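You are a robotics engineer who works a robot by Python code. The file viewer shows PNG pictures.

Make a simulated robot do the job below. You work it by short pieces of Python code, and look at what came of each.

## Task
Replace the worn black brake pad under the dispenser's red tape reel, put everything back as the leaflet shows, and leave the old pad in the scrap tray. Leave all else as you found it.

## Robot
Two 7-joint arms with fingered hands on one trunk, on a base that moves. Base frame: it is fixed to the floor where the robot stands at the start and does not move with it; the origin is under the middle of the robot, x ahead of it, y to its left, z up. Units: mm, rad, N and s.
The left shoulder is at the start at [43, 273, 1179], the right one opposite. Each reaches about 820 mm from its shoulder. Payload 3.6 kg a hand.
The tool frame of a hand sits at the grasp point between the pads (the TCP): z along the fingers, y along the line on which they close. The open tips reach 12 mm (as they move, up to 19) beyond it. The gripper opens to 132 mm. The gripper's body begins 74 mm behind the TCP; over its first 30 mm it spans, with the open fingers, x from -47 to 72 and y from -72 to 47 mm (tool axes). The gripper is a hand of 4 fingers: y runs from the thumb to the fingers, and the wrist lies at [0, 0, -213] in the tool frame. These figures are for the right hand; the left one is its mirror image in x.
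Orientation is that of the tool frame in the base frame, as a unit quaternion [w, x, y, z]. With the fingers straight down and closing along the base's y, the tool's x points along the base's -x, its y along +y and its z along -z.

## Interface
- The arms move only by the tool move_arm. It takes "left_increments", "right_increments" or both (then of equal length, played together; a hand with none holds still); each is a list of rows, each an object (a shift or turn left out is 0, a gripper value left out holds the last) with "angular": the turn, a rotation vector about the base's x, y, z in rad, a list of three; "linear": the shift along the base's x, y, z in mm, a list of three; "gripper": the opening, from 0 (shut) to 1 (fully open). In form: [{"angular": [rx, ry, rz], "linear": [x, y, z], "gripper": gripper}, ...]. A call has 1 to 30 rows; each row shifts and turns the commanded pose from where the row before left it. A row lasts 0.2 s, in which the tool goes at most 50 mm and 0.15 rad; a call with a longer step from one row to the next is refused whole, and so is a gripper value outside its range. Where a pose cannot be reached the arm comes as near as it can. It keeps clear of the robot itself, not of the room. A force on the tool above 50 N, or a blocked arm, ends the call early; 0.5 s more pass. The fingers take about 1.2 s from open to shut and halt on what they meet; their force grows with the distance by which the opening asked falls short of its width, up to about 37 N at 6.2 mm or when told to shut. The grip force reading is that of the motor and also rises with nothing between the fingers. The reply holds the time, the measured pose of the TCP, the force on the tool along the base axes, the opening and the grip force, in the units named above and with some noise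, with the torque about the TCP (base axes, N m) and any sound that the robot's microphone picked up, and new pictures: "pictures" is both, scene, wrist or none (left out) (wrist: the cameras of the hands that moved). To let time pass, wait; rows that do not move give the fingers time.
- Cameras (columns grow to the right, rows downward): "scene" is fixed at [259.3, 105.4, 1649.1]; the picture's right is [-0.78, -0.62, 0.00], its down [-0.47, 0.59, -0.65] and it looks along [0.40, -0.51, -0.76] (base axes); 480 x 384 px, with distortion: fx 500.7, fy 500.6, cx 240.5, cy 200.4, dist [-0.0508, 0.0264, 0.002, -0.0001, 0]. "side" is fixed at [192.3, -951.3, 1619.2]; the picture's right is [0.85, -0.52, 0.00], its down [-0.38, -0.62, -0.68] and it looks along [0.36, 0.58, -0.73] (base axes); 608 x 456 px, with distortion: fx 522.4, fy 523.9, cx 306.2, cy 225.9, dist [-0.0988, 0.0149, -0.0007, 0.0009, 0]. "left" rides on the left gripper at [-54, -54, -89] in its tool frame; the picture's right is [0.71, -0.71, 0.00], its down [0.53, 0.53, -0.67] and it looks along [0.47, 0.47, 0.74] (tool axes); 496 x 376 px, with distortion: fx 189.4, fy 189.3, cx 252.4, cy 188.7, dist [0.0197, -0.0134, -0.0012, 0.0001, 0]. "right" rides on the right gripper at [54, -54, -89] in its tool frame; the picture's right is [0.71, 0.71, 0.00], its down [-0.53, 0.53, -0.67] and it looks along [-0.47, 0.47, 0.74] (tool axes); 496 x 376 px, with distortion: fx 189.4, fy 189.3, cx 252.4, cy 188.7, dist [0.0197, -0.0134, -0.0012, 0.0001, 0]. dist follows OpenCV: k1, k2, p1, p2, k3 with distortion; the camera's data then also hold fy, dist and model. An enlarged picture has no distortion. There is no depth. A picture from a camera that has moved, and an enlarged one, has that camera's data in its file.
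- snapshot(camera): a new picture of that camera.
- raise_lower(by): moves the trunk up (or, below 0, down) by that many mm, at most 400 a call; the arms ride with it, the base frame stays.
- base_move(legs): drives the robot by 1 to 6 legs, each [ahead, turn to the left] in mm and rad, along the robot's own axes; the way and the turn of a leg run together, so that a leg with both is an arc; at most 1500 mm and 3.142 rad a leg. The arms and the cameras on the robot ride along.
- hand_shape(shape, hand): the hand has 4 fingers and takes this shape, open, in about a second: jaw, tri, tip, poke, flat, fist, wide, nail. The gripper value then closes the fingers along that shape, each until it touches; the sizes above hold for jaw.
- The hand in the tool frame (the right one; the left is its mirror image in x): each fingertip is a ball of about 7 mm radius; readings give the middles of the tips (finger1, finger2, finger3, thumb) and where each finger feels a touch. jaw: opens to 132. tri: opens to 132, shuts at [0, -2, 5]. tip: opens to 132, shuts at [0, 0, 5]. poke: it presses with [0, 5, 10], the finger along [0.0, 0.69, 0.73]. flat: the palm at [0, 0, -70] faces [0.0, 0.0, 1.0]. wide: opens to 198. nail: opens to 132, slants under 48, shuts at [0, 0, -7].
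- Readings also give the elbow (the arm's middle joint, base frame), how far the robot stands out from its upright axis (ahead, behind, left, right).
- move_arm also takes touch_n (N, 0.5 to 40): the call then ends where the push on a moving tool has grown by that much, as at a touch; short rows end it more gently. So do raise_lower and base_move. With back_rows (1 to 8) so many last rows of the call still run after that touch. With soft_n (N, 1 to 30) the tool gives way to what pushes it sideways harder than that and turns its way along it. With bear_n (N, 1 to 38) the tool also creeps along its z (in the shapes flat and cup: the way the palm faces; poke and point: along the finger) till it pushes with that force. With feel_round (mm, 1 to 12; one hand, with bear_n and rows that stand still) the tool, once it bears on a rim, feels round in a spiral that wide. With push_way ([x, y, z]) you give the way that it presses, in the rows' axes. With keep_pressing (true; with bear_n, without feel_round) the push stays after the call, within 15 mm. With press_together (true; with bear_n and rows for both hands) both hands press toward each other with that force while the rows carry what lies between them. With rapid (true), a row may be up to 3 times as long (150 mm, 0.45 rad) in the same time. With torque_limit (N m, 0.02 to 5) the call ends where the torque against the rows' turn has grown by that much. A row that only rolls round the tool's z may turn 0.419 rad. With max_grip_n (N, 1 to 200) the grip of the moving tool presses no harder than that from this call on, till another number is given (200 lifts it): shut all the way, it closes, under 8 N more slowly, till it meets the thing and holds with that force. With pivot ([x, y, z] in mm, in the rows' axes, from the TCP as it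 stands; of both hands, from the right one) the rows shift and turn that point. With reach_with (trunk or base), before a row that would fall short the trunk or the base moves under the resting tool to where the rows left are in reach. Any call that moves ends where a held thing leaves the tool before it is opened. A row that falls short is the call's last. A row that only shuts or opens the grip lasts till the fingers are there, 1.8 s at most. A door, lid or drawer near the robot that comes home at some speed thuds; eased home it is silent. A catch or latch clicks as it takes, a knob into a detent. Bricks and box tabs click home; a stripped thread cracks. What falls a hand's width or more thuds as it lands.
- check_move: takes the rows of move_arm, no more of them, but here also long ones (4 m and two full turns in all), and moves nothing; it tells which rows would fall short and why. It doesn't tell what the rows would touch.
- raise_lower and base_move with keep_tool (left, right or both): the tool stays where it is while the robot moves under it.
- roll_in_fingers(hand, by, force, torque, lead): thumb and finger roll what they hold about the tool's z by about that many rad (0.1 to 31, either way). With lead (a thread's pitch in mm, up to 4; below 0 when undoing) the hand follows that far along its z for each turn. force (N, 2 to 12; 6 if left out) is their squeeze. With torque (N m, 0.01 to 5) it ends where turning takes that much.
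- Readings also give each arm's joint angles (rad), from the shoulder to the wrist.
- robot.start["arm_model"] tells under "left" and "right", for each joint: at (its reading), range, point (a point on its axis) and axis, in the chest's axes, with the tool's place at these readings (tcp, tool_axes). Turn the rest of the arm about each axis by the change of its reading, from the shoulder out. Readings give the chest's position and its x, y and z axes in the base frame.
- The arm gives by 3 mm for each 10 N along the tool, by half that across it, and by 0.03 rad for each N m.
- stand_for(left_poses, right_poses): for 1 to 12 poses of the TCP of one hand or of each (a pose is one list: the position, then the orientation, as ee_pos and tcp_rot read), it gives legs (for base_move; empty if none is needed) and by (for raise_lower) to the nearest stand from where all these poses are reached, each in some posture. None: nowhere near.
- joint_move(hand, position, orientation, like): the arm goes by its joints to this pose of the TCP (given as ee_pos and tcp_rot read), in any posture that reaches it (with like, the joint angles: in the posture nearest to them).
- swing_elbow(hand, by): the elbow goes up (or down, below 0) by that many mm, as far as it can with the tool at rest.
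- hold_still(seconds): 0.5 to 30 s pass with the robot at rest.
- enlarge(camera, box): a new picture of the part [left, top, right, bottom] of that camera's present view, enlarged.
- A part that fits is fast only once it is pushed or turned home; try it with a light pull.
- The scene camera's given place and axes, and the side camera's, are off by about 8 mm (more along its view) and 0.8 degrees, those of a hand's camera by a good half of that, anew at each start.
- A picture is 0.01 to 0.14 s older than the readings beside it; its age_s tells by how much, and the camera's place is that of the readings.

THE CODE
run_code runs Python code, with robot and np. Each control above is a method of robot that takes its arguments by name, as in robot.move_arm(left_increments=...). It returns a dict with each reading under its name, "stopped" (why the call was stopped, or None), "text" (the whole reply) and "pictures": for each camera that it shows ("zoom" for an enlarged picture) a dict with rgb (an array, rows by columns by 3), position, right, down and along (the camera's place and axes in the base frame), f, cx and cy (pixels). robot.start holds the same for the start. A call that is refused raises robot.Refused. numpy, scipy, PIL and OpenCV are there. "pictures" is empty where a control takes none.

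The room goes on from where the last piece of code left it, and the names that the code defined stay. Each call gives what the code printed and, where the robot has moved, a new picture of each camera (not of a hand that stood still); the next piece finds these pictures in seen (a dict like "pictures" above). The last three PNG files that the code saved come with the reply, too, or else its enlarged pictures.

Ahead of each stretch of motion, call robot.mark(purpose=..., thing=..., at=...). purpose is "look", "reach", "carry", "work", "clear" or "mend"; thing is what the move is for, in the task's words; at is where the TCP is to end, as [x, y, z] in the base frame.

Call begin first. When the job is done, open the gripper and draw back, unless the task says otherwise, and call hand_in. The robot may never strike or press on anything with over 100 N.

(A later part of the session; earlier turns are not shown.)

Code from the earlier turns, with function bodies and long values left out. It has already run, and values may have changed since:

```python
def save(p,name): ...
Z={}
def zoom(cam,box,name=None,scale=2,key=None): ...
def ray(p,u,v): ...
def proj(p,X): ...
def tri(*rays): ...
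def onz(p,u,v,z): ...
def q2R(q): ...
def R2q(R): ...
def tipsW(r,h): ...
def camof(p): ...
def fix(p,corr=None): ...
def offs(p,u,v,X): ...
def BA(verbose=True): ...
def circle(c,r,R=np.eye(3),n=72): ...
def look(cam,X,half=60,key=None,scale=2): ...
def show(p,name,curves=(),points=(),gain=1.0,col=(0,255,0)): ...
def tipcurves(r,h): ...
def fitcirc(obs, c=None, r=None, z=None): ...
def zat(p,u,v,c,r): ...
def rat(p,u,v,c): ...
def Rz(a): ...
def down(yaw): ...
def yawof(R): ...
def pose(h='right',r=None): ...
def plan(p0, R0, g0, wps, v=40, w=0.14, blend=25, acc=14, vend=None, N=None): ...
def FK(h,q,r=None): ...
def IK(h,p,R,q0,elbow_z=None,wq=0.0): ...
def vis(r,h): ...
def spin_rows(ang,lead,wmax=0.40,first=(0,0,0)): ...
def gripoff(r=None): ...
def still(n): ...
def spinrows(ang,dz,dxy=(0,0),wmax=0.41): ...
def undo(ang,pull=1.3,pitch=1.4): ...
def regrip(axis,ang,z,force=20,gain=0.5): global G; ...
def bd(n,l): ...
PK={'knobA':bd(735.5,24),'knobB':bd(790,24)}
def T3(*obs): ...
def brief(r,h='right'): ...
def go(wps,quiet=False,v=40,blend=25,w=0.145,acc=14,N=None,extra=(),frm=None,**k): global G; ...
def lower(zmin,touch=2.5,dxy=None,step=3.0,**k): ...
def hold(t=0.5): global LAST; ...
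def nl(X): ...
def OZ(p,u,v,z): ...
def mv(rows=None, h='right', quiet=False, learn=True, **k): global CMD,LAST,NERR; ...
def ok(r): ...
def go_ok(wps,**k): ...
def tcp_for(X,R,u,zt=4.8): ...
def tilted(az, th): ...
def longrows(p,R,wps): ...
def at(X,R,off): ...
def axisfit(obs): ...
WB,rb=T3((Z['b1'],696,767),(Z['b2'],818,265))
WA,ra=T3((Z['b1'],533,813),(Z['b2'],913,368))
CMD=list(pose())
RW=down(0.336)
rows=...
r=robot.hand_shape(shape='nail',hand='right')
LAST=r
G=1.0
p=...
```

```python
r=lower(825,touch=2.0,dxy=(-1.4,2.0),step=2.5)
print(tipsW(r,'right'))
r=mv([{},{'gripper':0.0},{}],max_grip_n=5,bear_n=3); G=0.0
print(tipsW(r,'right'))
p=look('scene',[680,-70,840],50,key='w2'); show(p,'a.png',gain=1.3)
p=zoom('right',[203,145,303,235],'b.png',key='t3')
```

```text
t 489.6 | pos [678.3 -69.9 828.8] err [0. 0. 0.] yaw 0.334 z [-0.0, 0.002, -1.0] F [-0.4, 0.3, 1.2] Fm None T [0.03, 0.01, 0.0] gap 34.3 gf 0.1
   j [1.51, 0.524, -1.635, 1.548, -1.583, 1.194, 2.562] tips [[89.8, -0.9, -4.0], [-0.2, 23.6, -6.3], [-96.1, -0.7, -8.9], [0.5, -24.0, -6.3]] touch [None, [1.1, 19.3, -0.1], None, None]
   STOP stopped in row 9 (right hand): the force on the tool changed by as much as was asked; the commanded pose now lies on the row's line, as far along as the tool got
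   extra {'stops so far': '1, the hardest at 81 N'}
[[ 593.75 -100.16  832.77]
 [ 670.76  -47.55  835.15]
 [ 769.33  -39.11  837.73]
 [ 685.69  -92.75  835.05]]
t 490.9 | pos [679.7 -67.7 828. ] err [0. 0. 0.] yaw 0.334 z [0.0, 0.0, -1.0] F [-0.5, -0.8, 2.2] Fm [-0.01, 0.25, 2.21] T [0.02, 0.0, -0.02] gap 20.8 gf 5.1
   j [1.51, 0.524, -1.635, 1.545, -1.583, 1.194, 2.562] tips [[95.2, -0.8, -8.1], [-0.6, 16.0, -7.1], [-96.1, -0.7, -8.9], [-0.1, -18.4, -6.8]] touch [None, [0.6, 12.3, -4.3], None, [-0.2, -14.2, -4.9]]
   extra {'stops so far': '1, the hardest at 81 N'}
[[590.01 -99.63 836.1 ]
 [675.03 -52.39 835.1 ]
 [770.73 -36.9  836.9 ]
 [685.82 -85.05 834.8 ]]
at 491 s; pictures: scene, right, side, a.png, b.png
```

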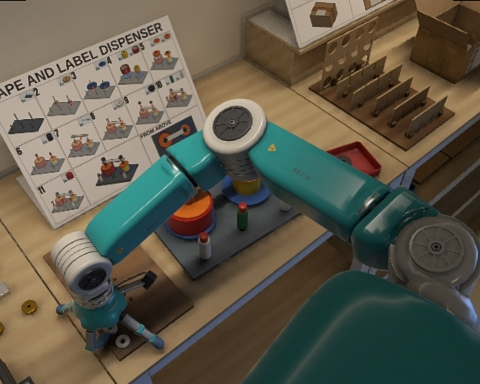

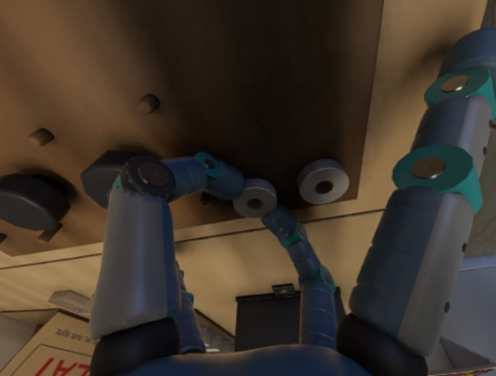

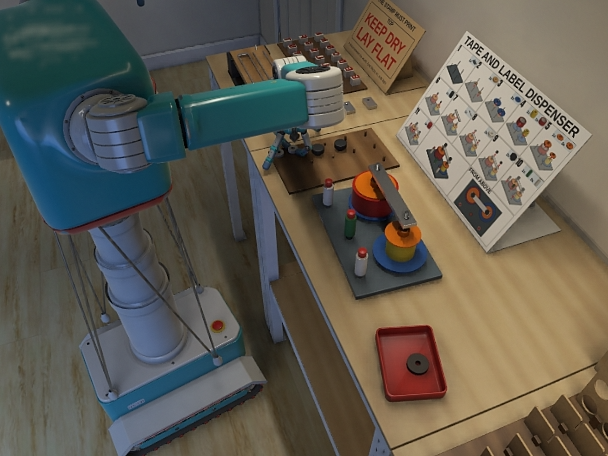

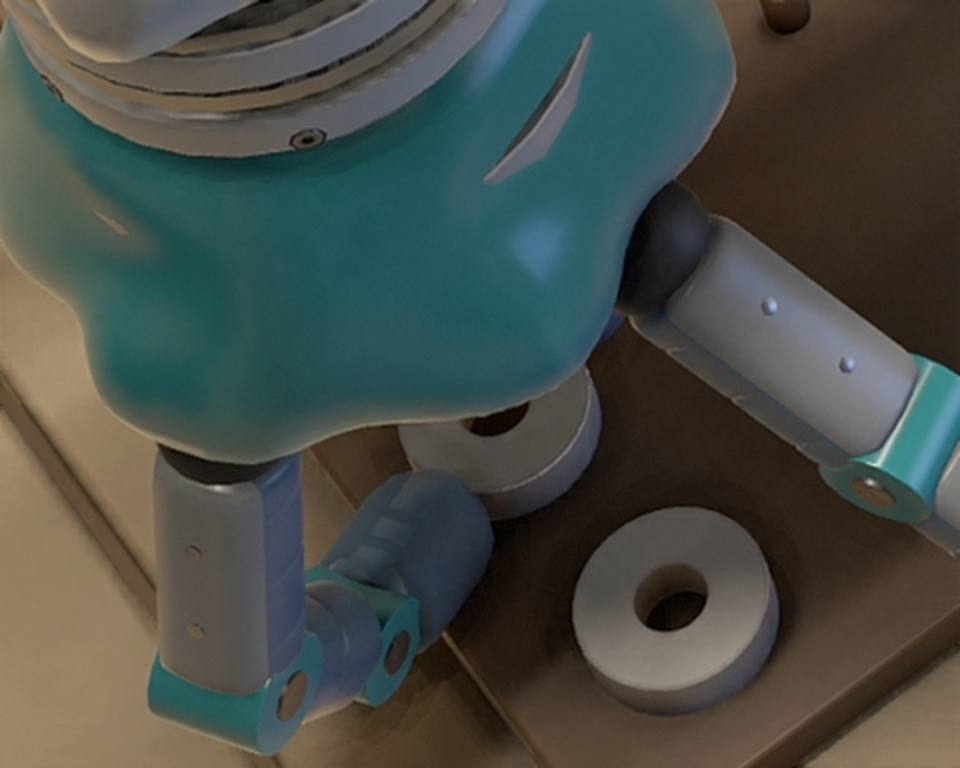

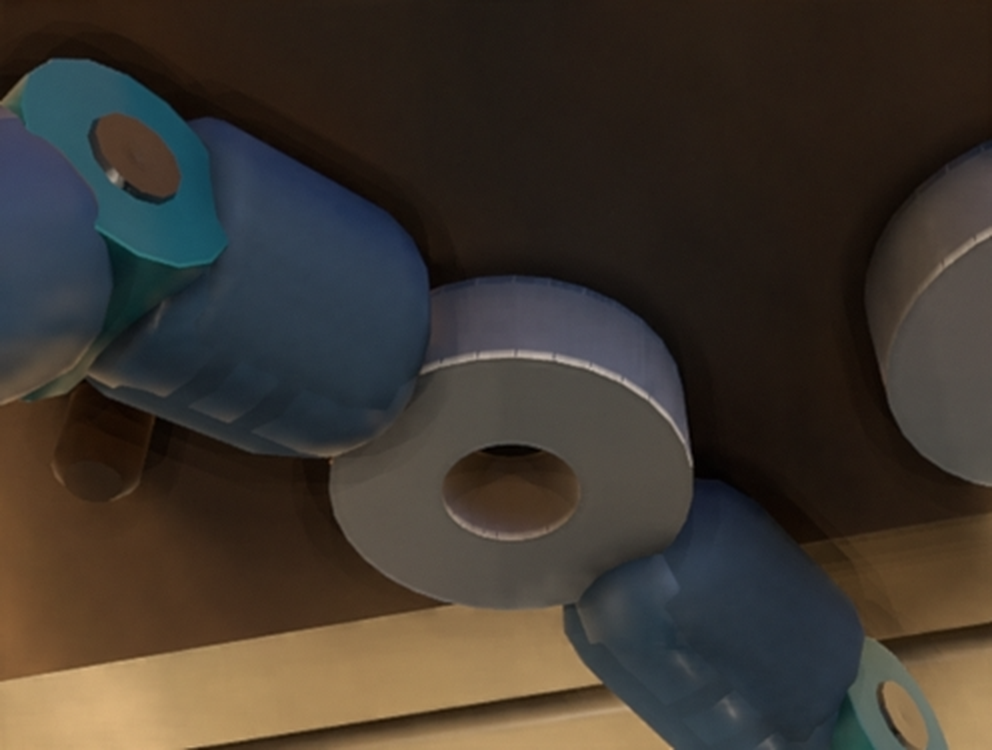

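```python
RW0=down(0.0); offW=np.array([0,-1.0,0]); PBt=np.array([691.7,-475.0,0]); T=PBt-RW0@offW
robot.mark(purpose='carry',thing='steel washer',at=[T[0],T[1],939.5])
wps=[(CMD[0]+[0,0,32],None,None,8),(CMD[0]+[0,-25,160],None,None),([T[0],T[1]+15,992],RW0,None),([T[0],T[1],961.5],RW0,None,10)]
rows=plan(*CMD,G,wps,v=40,blend=[10,60,16],w=0.145,acc=10)
c=robot.check_move(right_increments=rows[:30]); print(len(rows),c['text'][:130].split('\n')[0])
if c['text'].startswith('every row'):
    go(wps,v=40,blend=[10,60,16],acc=10,extra=[{},{}])
    p=look('side',[692,-475,955],35,key='t1'); show(p,'a.png',gain=1.3)
    p=look('scene',[692,-475,955],35,key='t2'); show(p,'b.png',gain=1.3)
    p=zoom('right',[203,145,303,235],'c.png',key='t3')
```

```text
22 every row is in reach
t 495.9 | pos [ 690.5 -475.6  958.5] err [-0.6 -0.8 -1.5] yaw 0.004 z [0.002, 0.0, -1.0] F [-1.5, -0.5, -0.9] Fm [0.32, 0.0, -0.16] T [-0.01, -0.02, -0.06] gap 19.7 gf 5.4
   j [1.428, 1.503, -1.51, 1.599, -1.354, 1.361, 1.934] tips [[86.8, 0.2, -1.9], [-0.3, 15.0, -7.3], [-84.1, -0.6, 0.2], [0.1, -17.0, -7.2]] touch [None, [-0.1, 10.0, -6.7], None, [-0.4, -11.5, -7.4]]
   extra {'stops so far': '1, the hardest at 81 N'}
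at 496 s; pictures: scene, right, side, a.png, b.png, c.png
```

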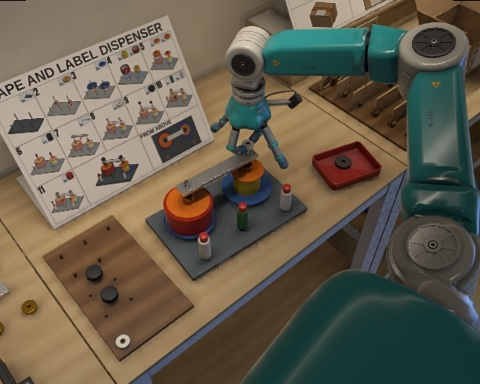

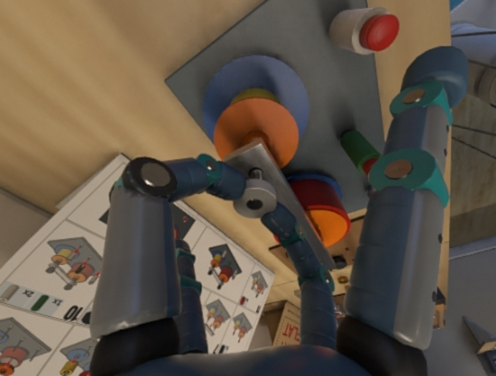

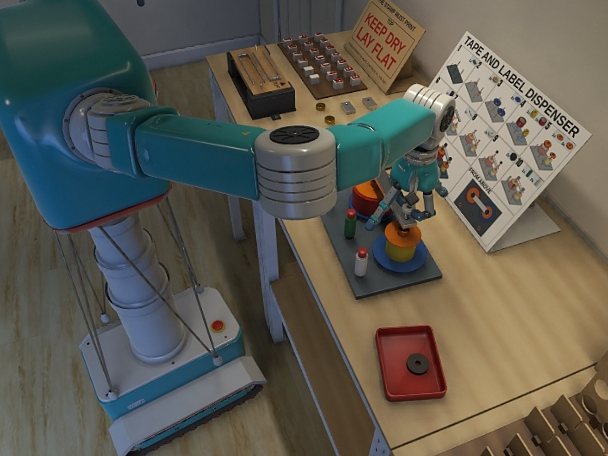

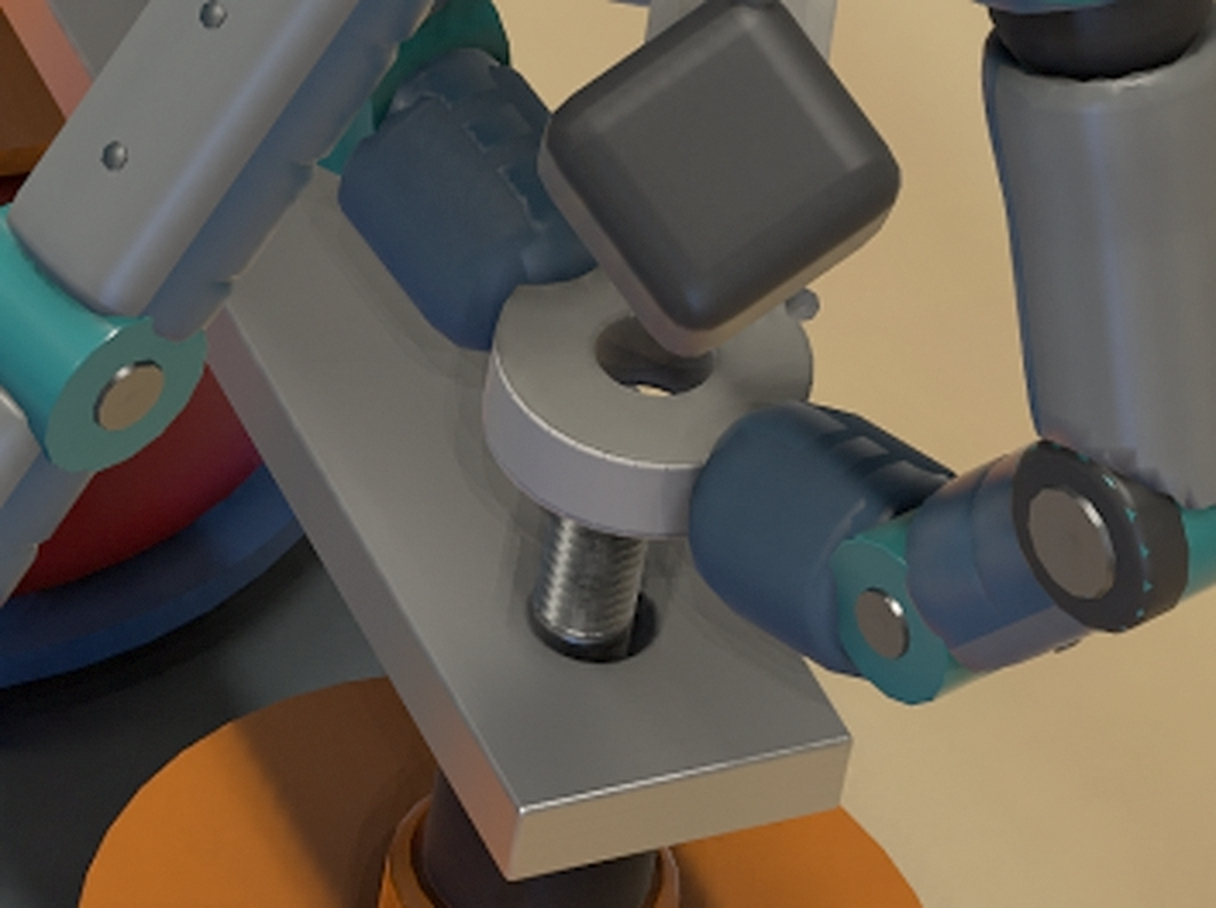

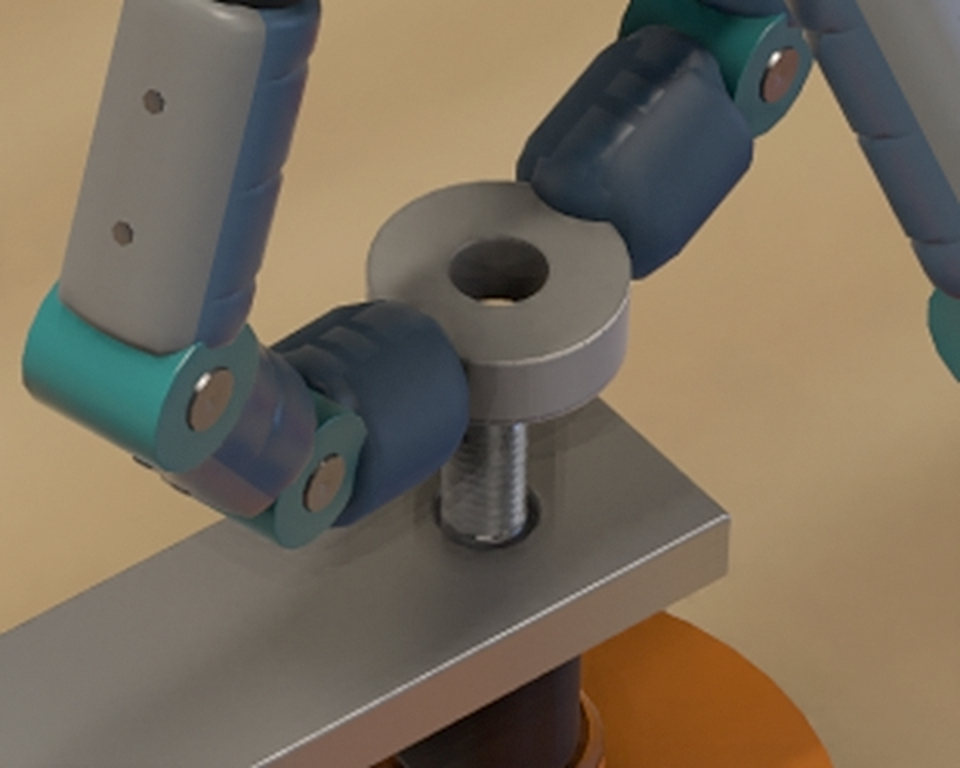

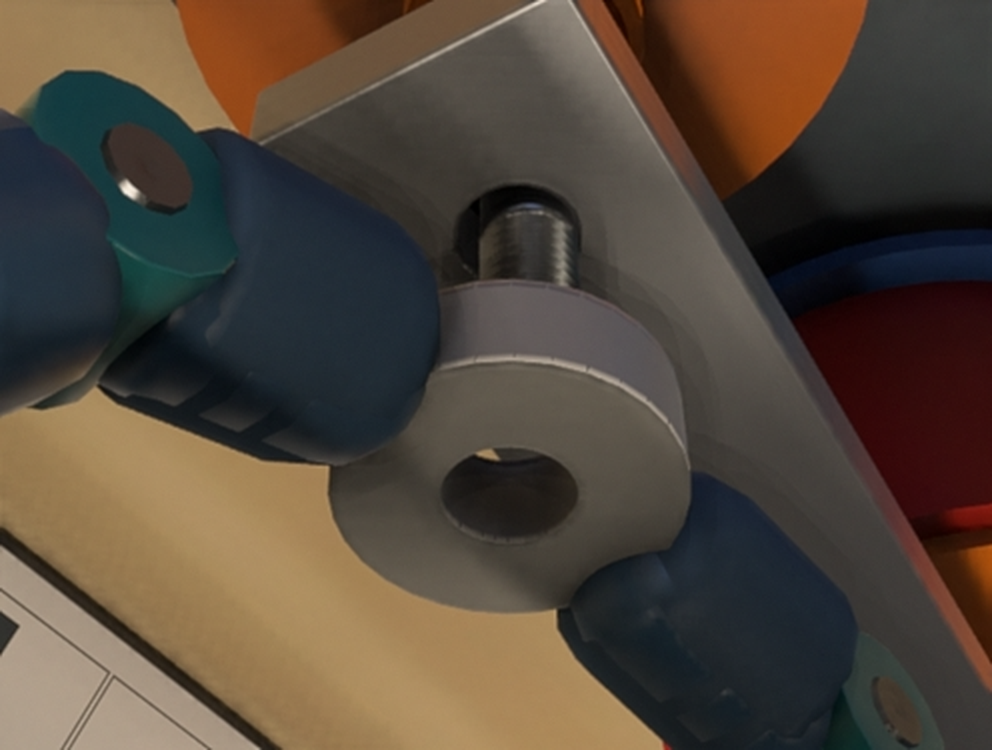

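```python
ax,res=axisfit([(Z['t1'],597,545),(Z['t1'],584,620),(Z['t2'],483,515)]); print(ax,res)
H,res=T3((Z['t1'],656,354),(Z['t2'],499,270)); print(H,res)
print('vision says',ax-H[:2],'| CMD says',(T-CMD[0])[:2], 'pose says',(T-pose()[0])[:2])
```

```text
[ 692.18 -475.25] [-0.06  0.06 -0.  ]
[ 692.4  -477.03  968.15] [0.2, 0.2]
vision says [-0.22  1.77] | CMD says [0.6 0.8] pose says [1.2 1.6]
at 496 s; pictures: none, as the robot has not moved
```

```python
rows=[{'linear':[0,1.55,-0.3]},{'linear':[0,0,-1.2]}]+[{'linear':[0,0,-2.1]}]*9
r=mv(rows,touch_n=2.0)
p=look('side',[692,-475,950],35,key='t1'); show(p,'a.png',gain=1.3)
p=look('scene',[692,-475,950],35,key='t2'); show(p,'b.png',gain=1.3)
```

```text
t 498.5 | pos [ 691.  -474.8  939.1] err [-0.07 -1.03 -0.33] yaw 0.002 z [0.002, 0.0, -1.0] F [-0.1, 0.8, 0.6] Fm None T [-0.03, 0.02, 0.0] gap 19.7 gf 4.9
   j [1.393, 1.487, -1.518, 1.6, -1.37, 1.316, 1.943] tips [[86.8, 0.2, -1.9], [-0.3, 15.0, -7.3], [-84.1, -0.6, 0.2], [0.1, -17.0, -7.2]] touch [None, [0.0, 10.2, -7.4], None, [-0.2, -11.4, -6.4]]
   extra {'stops so far': '1, the hardest at 81 N'}
at 499 s; pictures: scene, right, side, a.png, b.png
```

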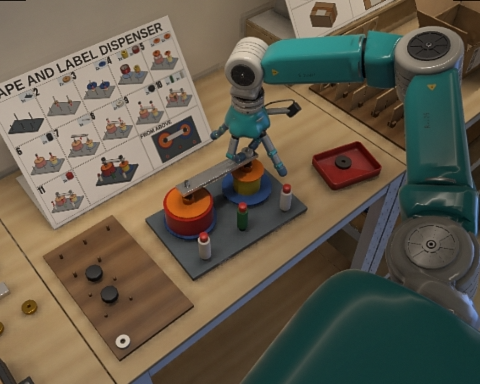

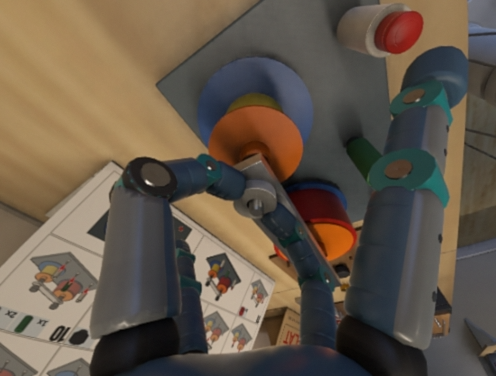

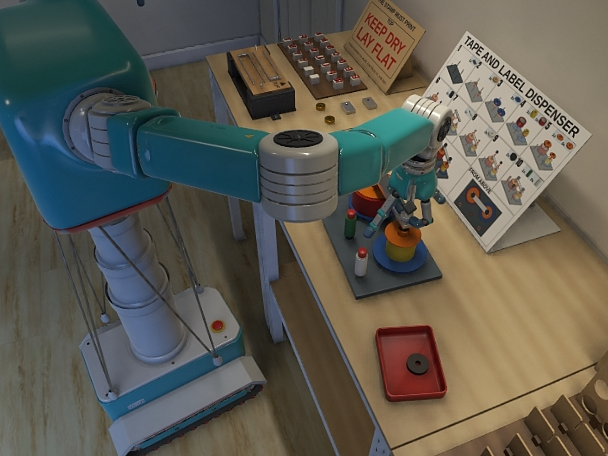

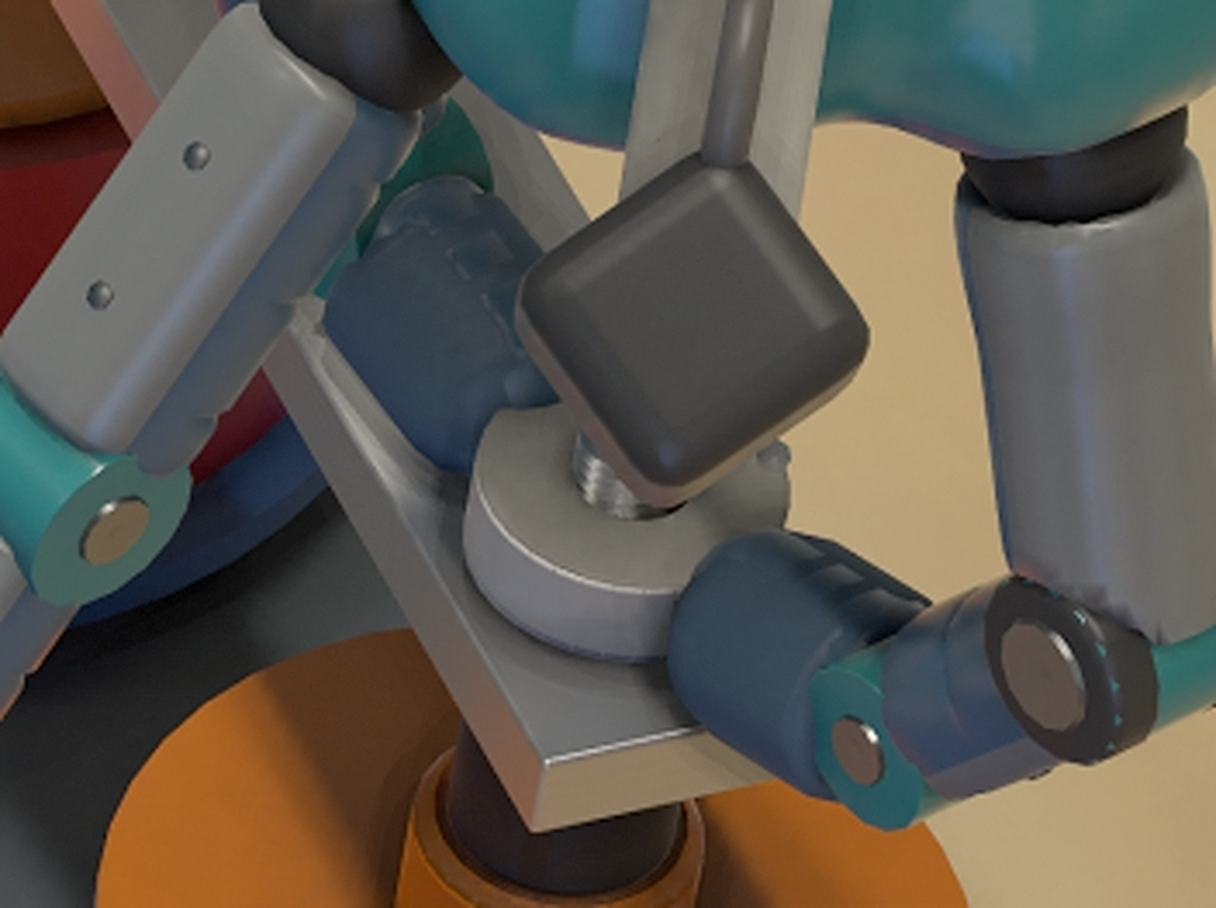

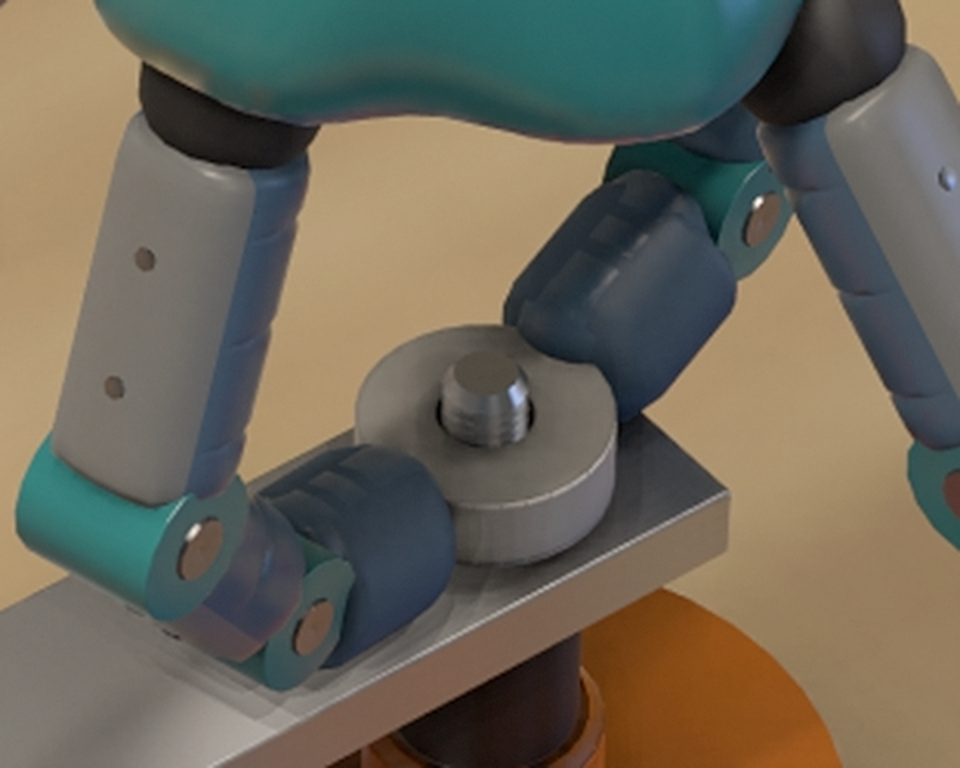

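```python
robot.mark(purpose='clear',thing='steel washer',at=[691,-474,985])
r=mv([{'gripper':34/132}]); G=34/132
RW=down(0.6); TW=WA-RW@np.array([0,-1.0,0])
robot.mark(purpose='reach',thing='second steel washer',at=[TW[0],TW[1],828])
wps=[([691,-473,995],None,None,25),([TW[0]+5,TW[1]-70,985],RW,None),([TW[0],TW[1],880],RW,None),([TW[0],TW[1],846],RW,None,18)]
rows=plan(*CMD,G,wps,v=45,blend=[18,70,10],w=0.145,acc=14)
c=robot.check_move(right_increments=rows[:30]); print(len(rows),c['text'][:130].split('\n')[0])
if c['text'].startswith('every row'):
    go_ok(wps,v=45,blend=[18,70,10])
    tw=tipsW(LAST,'right'); print(tw,(tw[1]+tw[3])/2,WA)
    p=look('side',[692,-475,950],35,key='t1'); show(p,'a.png',gain=1.3)
    p=look('side',[643,-66,840],50,key='w1'); show(p,'b.png',gain=1.3,points=[tw[1],tw[3]])
```

```text
t 500.0 | pos [ 691.1 -475.   939. ] err [ 0.03 -1.23 -0.43] yaw 0.002 z [0.002, 0.0, -1.0] F [-0.5, -0.7, 0.7] Fm [-0.11, 0.17, 0.03] T [-0.02, 0.0, -0.02] gap 34.5 gf 0.1
   j [1.393, 1.487, -1.518, 1.599, -1.37, 1.318, 1.943] tips [[94.8, -0.5, -8.8], [-0.3, 24.0, -7.1], [-91.8, 0.2, -6.2], [-0.2, -24.1, -6.9]] touch None
   extra {'stops so far': '1, the hardest at 81 N'}
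16 every row is in reach
t 503.7 | pos [644.2 -65.1 846. ] err [1.01 0.34 0.  ] yaw 0.597 z [-0.001, -0.002, -1.0] F [-0.6, -0.6, 0.2] Fm None T [0.05, -0.02, 0.01] gap 34.5 gf 0.0
   j [1.515, 0.564, -1.599, 1.712, -1.621, 1.237, 2.429] tips [[95.6, 0.4, -8.1], [-0.3, 24.0, -7.1], [-95.8, 0.2, -8.8], [-0.2, -24.1, -6.9]] touch None
   extra {'stops so far': '1, the hardest at 81 N'}
[[ 564.91 -118.47  854.34]
 [ 630.97  -45.06  853.07]
 [ 723.34  -11.08  854.56]
 [ 657.92  -84.91  852.93]] [644.44 -64.98 853.  ] [643.42 -66.38 836.5 ]
at 504 s; pictures: scene, right, side, a.png, b.png
```

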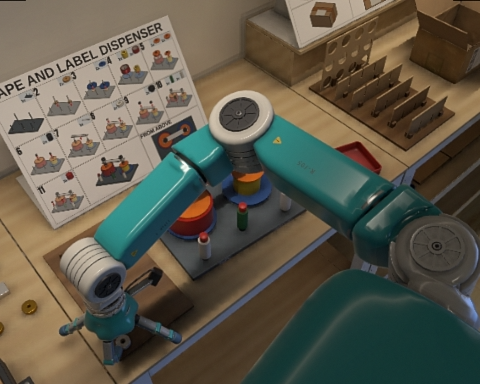

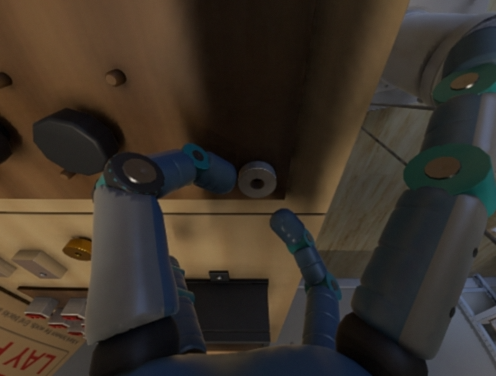

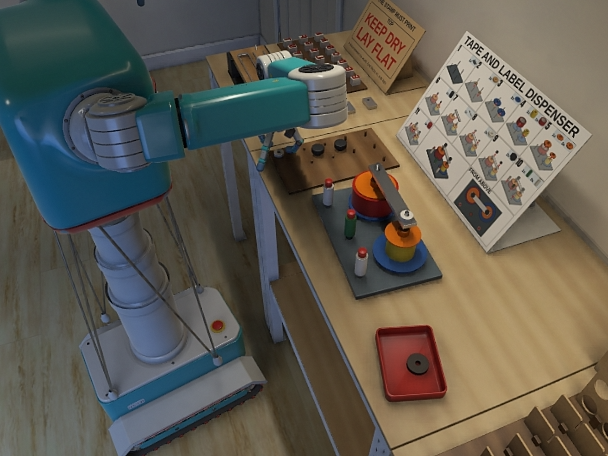

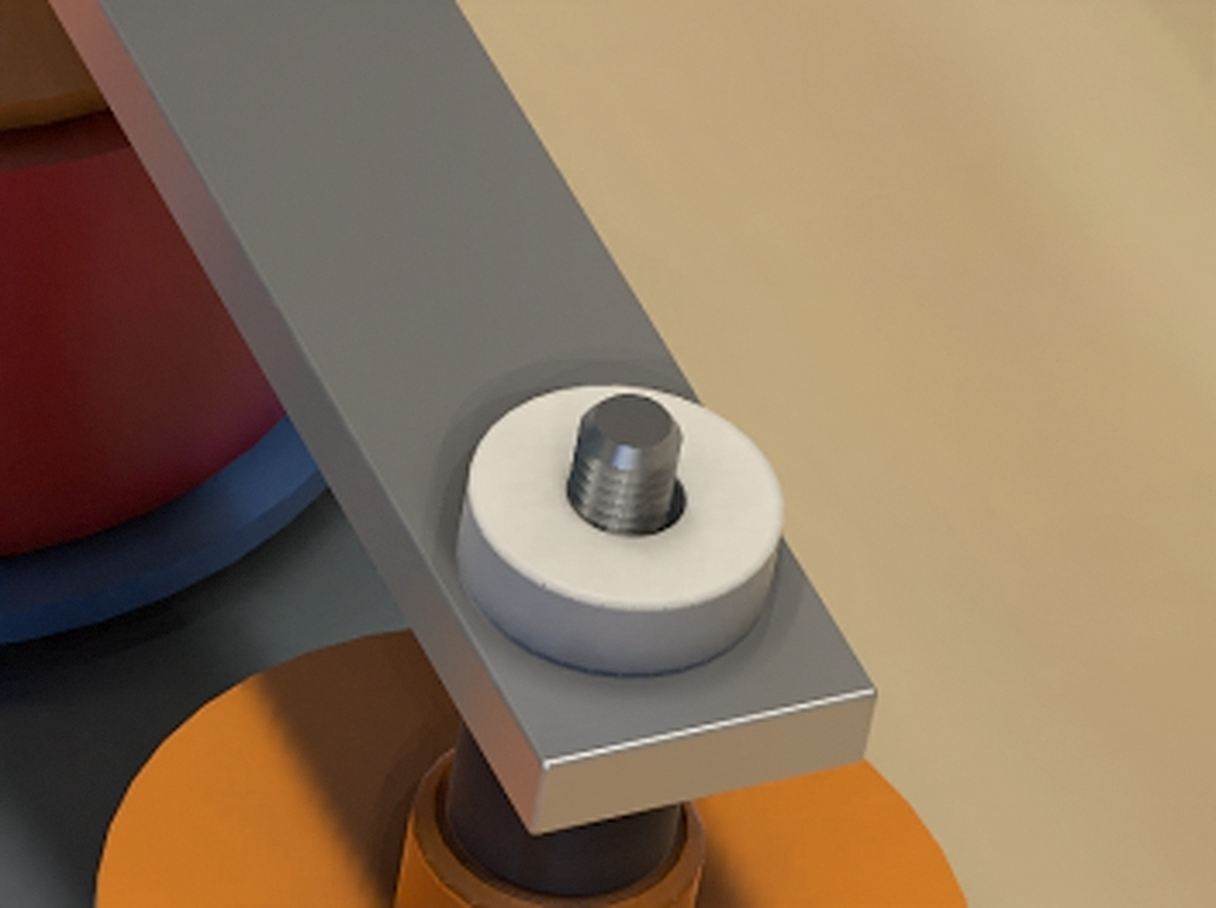

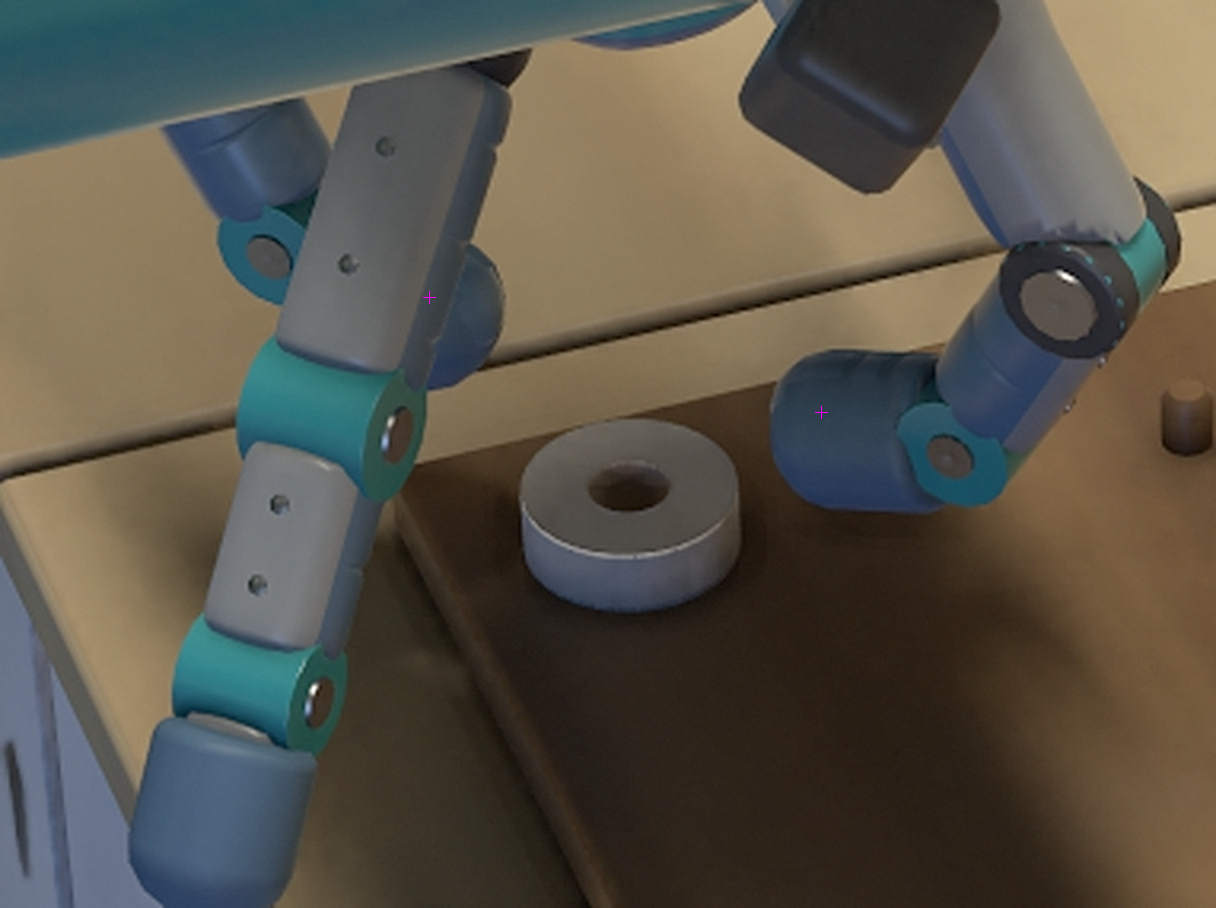

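```python
r=lower(825,touch=2.0,dxy=(-0.8,-0.9),step=2.5)
r=mv([{},{'gripper':0.0},{}],max_grip_n=5,bear_n=3); G=0.0
print(tipsW(r,'right'))
p=zoom('right',[203,145,303,235],'b.png',key='t3')
```

```text
t 506.2 | pos [643.9 -66.6 827.6] err [0. 0. 0.] yaw 0.597 z [0.001, -0.004, -1.0] F [0.1, 0.7, 1.2] Fm None T [-0.03, 0.0, 0.03] gap 34.2 gf 0.0
   j [1.485, 0.548, -1.618, 1.695, -1.655, 1.215, 2.431] tips [[95.6, 0.4, -8.1], [-0.3, 24.0, -7.1], [-95.8, 0.2, -8.8], [-0.4, -23.4, -6.9]] touch [None, [-1.4, 20.9, -0.8], None, [0.1, -22.7, -0.1]]
   STOP stopped in row 9 (right hand): the force on the tool changed by as much as was asked; the commanded pose now lies on the row's line, as far along as the tool got
   extra {'stops so far': '1, the hardest at 81 N'}
t 507.5 | pos [644.  -67.4 827.1] err [0. 0. 0.] yaw 0.597 z [-0.001, -0.002, -1.0] F [-1.4, 0.1, 2.3] Fm [-0.01, 0.14, 2.98] T [0.01, 0.04, -0.03] gap 21.2 gf 5.1
   j [1.484, 0.546, -1.618, 1.693, -1.653, 1.213, 2.431] tips [[95.6, 0.4, -8.1], [0.0, 15.7, -7.7], [-95.5, 0.3, -7.4], [0.2, -15.8, -7.6]] touch [None, [-0.1, 13.2, -5.3], None, [0.1, -12.6, -5.1]]
   extra {'stops so far': '1, the hardest at 81 N'}
[[ 564.71 -120.77  835.44]
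 [ 635.19  -54.39  834.78]
 [ 722.84  -13.47  834.26]
 [ 652.72  -80.56  834.72]]
at 508 s; pictures: scene, right, side, b.png
```

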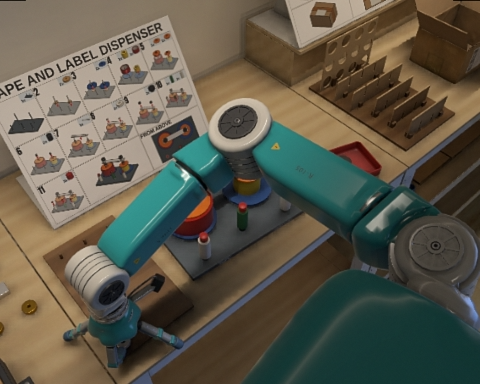

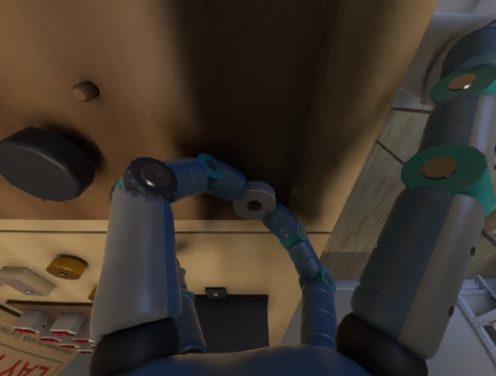

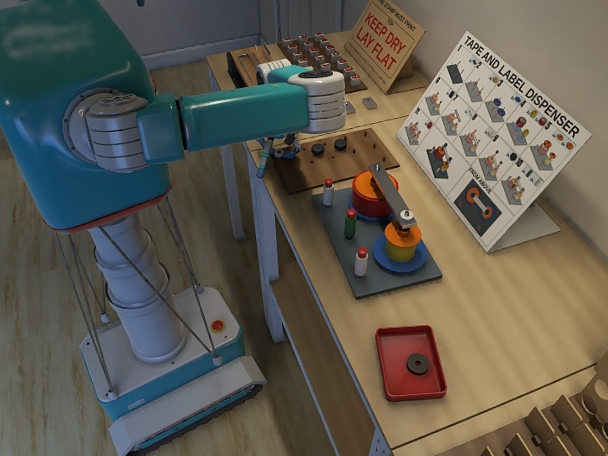

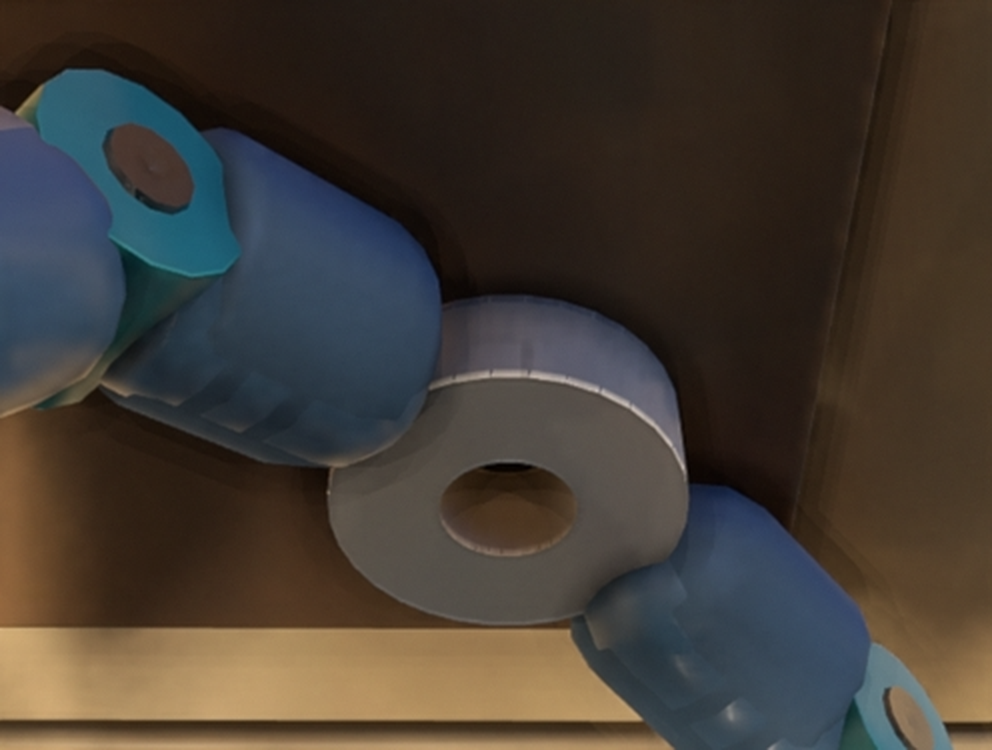

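```python
RW0=down(0.28); offW=np.array([-2.0,-0.2,0]); T=np.array([728.0,-335.6,0])-RW0@offW
robot.mark(purpose='carry',thing='second steel washer',at=[T[0],T[1],939.5])
wps=[(CMD[0]+[0,0,32],None,None,8),(CMD[0]+[8,-25,160],None,None),([T[0]-4,T[1]+14,992],RW0,None),([T[0],T[1],961.5],RW0,None,10)]
rows=plan(*CMD,G,wps,v=40,blend=[10,60,16],w=0.145,acc=10)
c=robot.check_move(right_increments=rows[:30]); print(len(rows),c['text'][:130].split('\n')[0])
if c['text'].startswith('every row'):
    go(wps,v=40,blend=[10,60,16],acc=10,extra=[{},{}])
    p=look('side',[728,-336,955],35,key='t1'); show(p,'a.png',gain=1.3)
    p=look('scene',[728,-336,955],35,key='t2'); show(p,'b.png',gain=1.3)
    p=zoom('right',[203,145,303,235],'c.png',key='t3')
```

```text
19 every row is in reach
t 512.1 | pos [ 726.5 -333.5  959.8] err [ 0.24  1.23 -0.85] yaw 0.285 z [0.004, 0.001, -1.0] F [-0.6, -0.7, 0.7] Fm [0.45, 0.26, -0.37] T [-0.02, -0.01, 0.04] gap 20.2 gf 5.2
   j [1.518, 1.22, -1.482, 1.644, -1.396, 1.395, 2.004] tips [[78.9, 0.4, 2.2], [0.0, 15.7, -7.7], [-78.8, 0.0, 2.3], [-0.1, -16.3, -6.6]] touch [None, [-0.1, 10.7, -6.9], None, [0.0, -10.6, -6.9]]
   extra {'stops so far': '1, the hardest at 81 N'}
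at 512 s; pictures: scene, right, side, a.png, b.png, c.png
```

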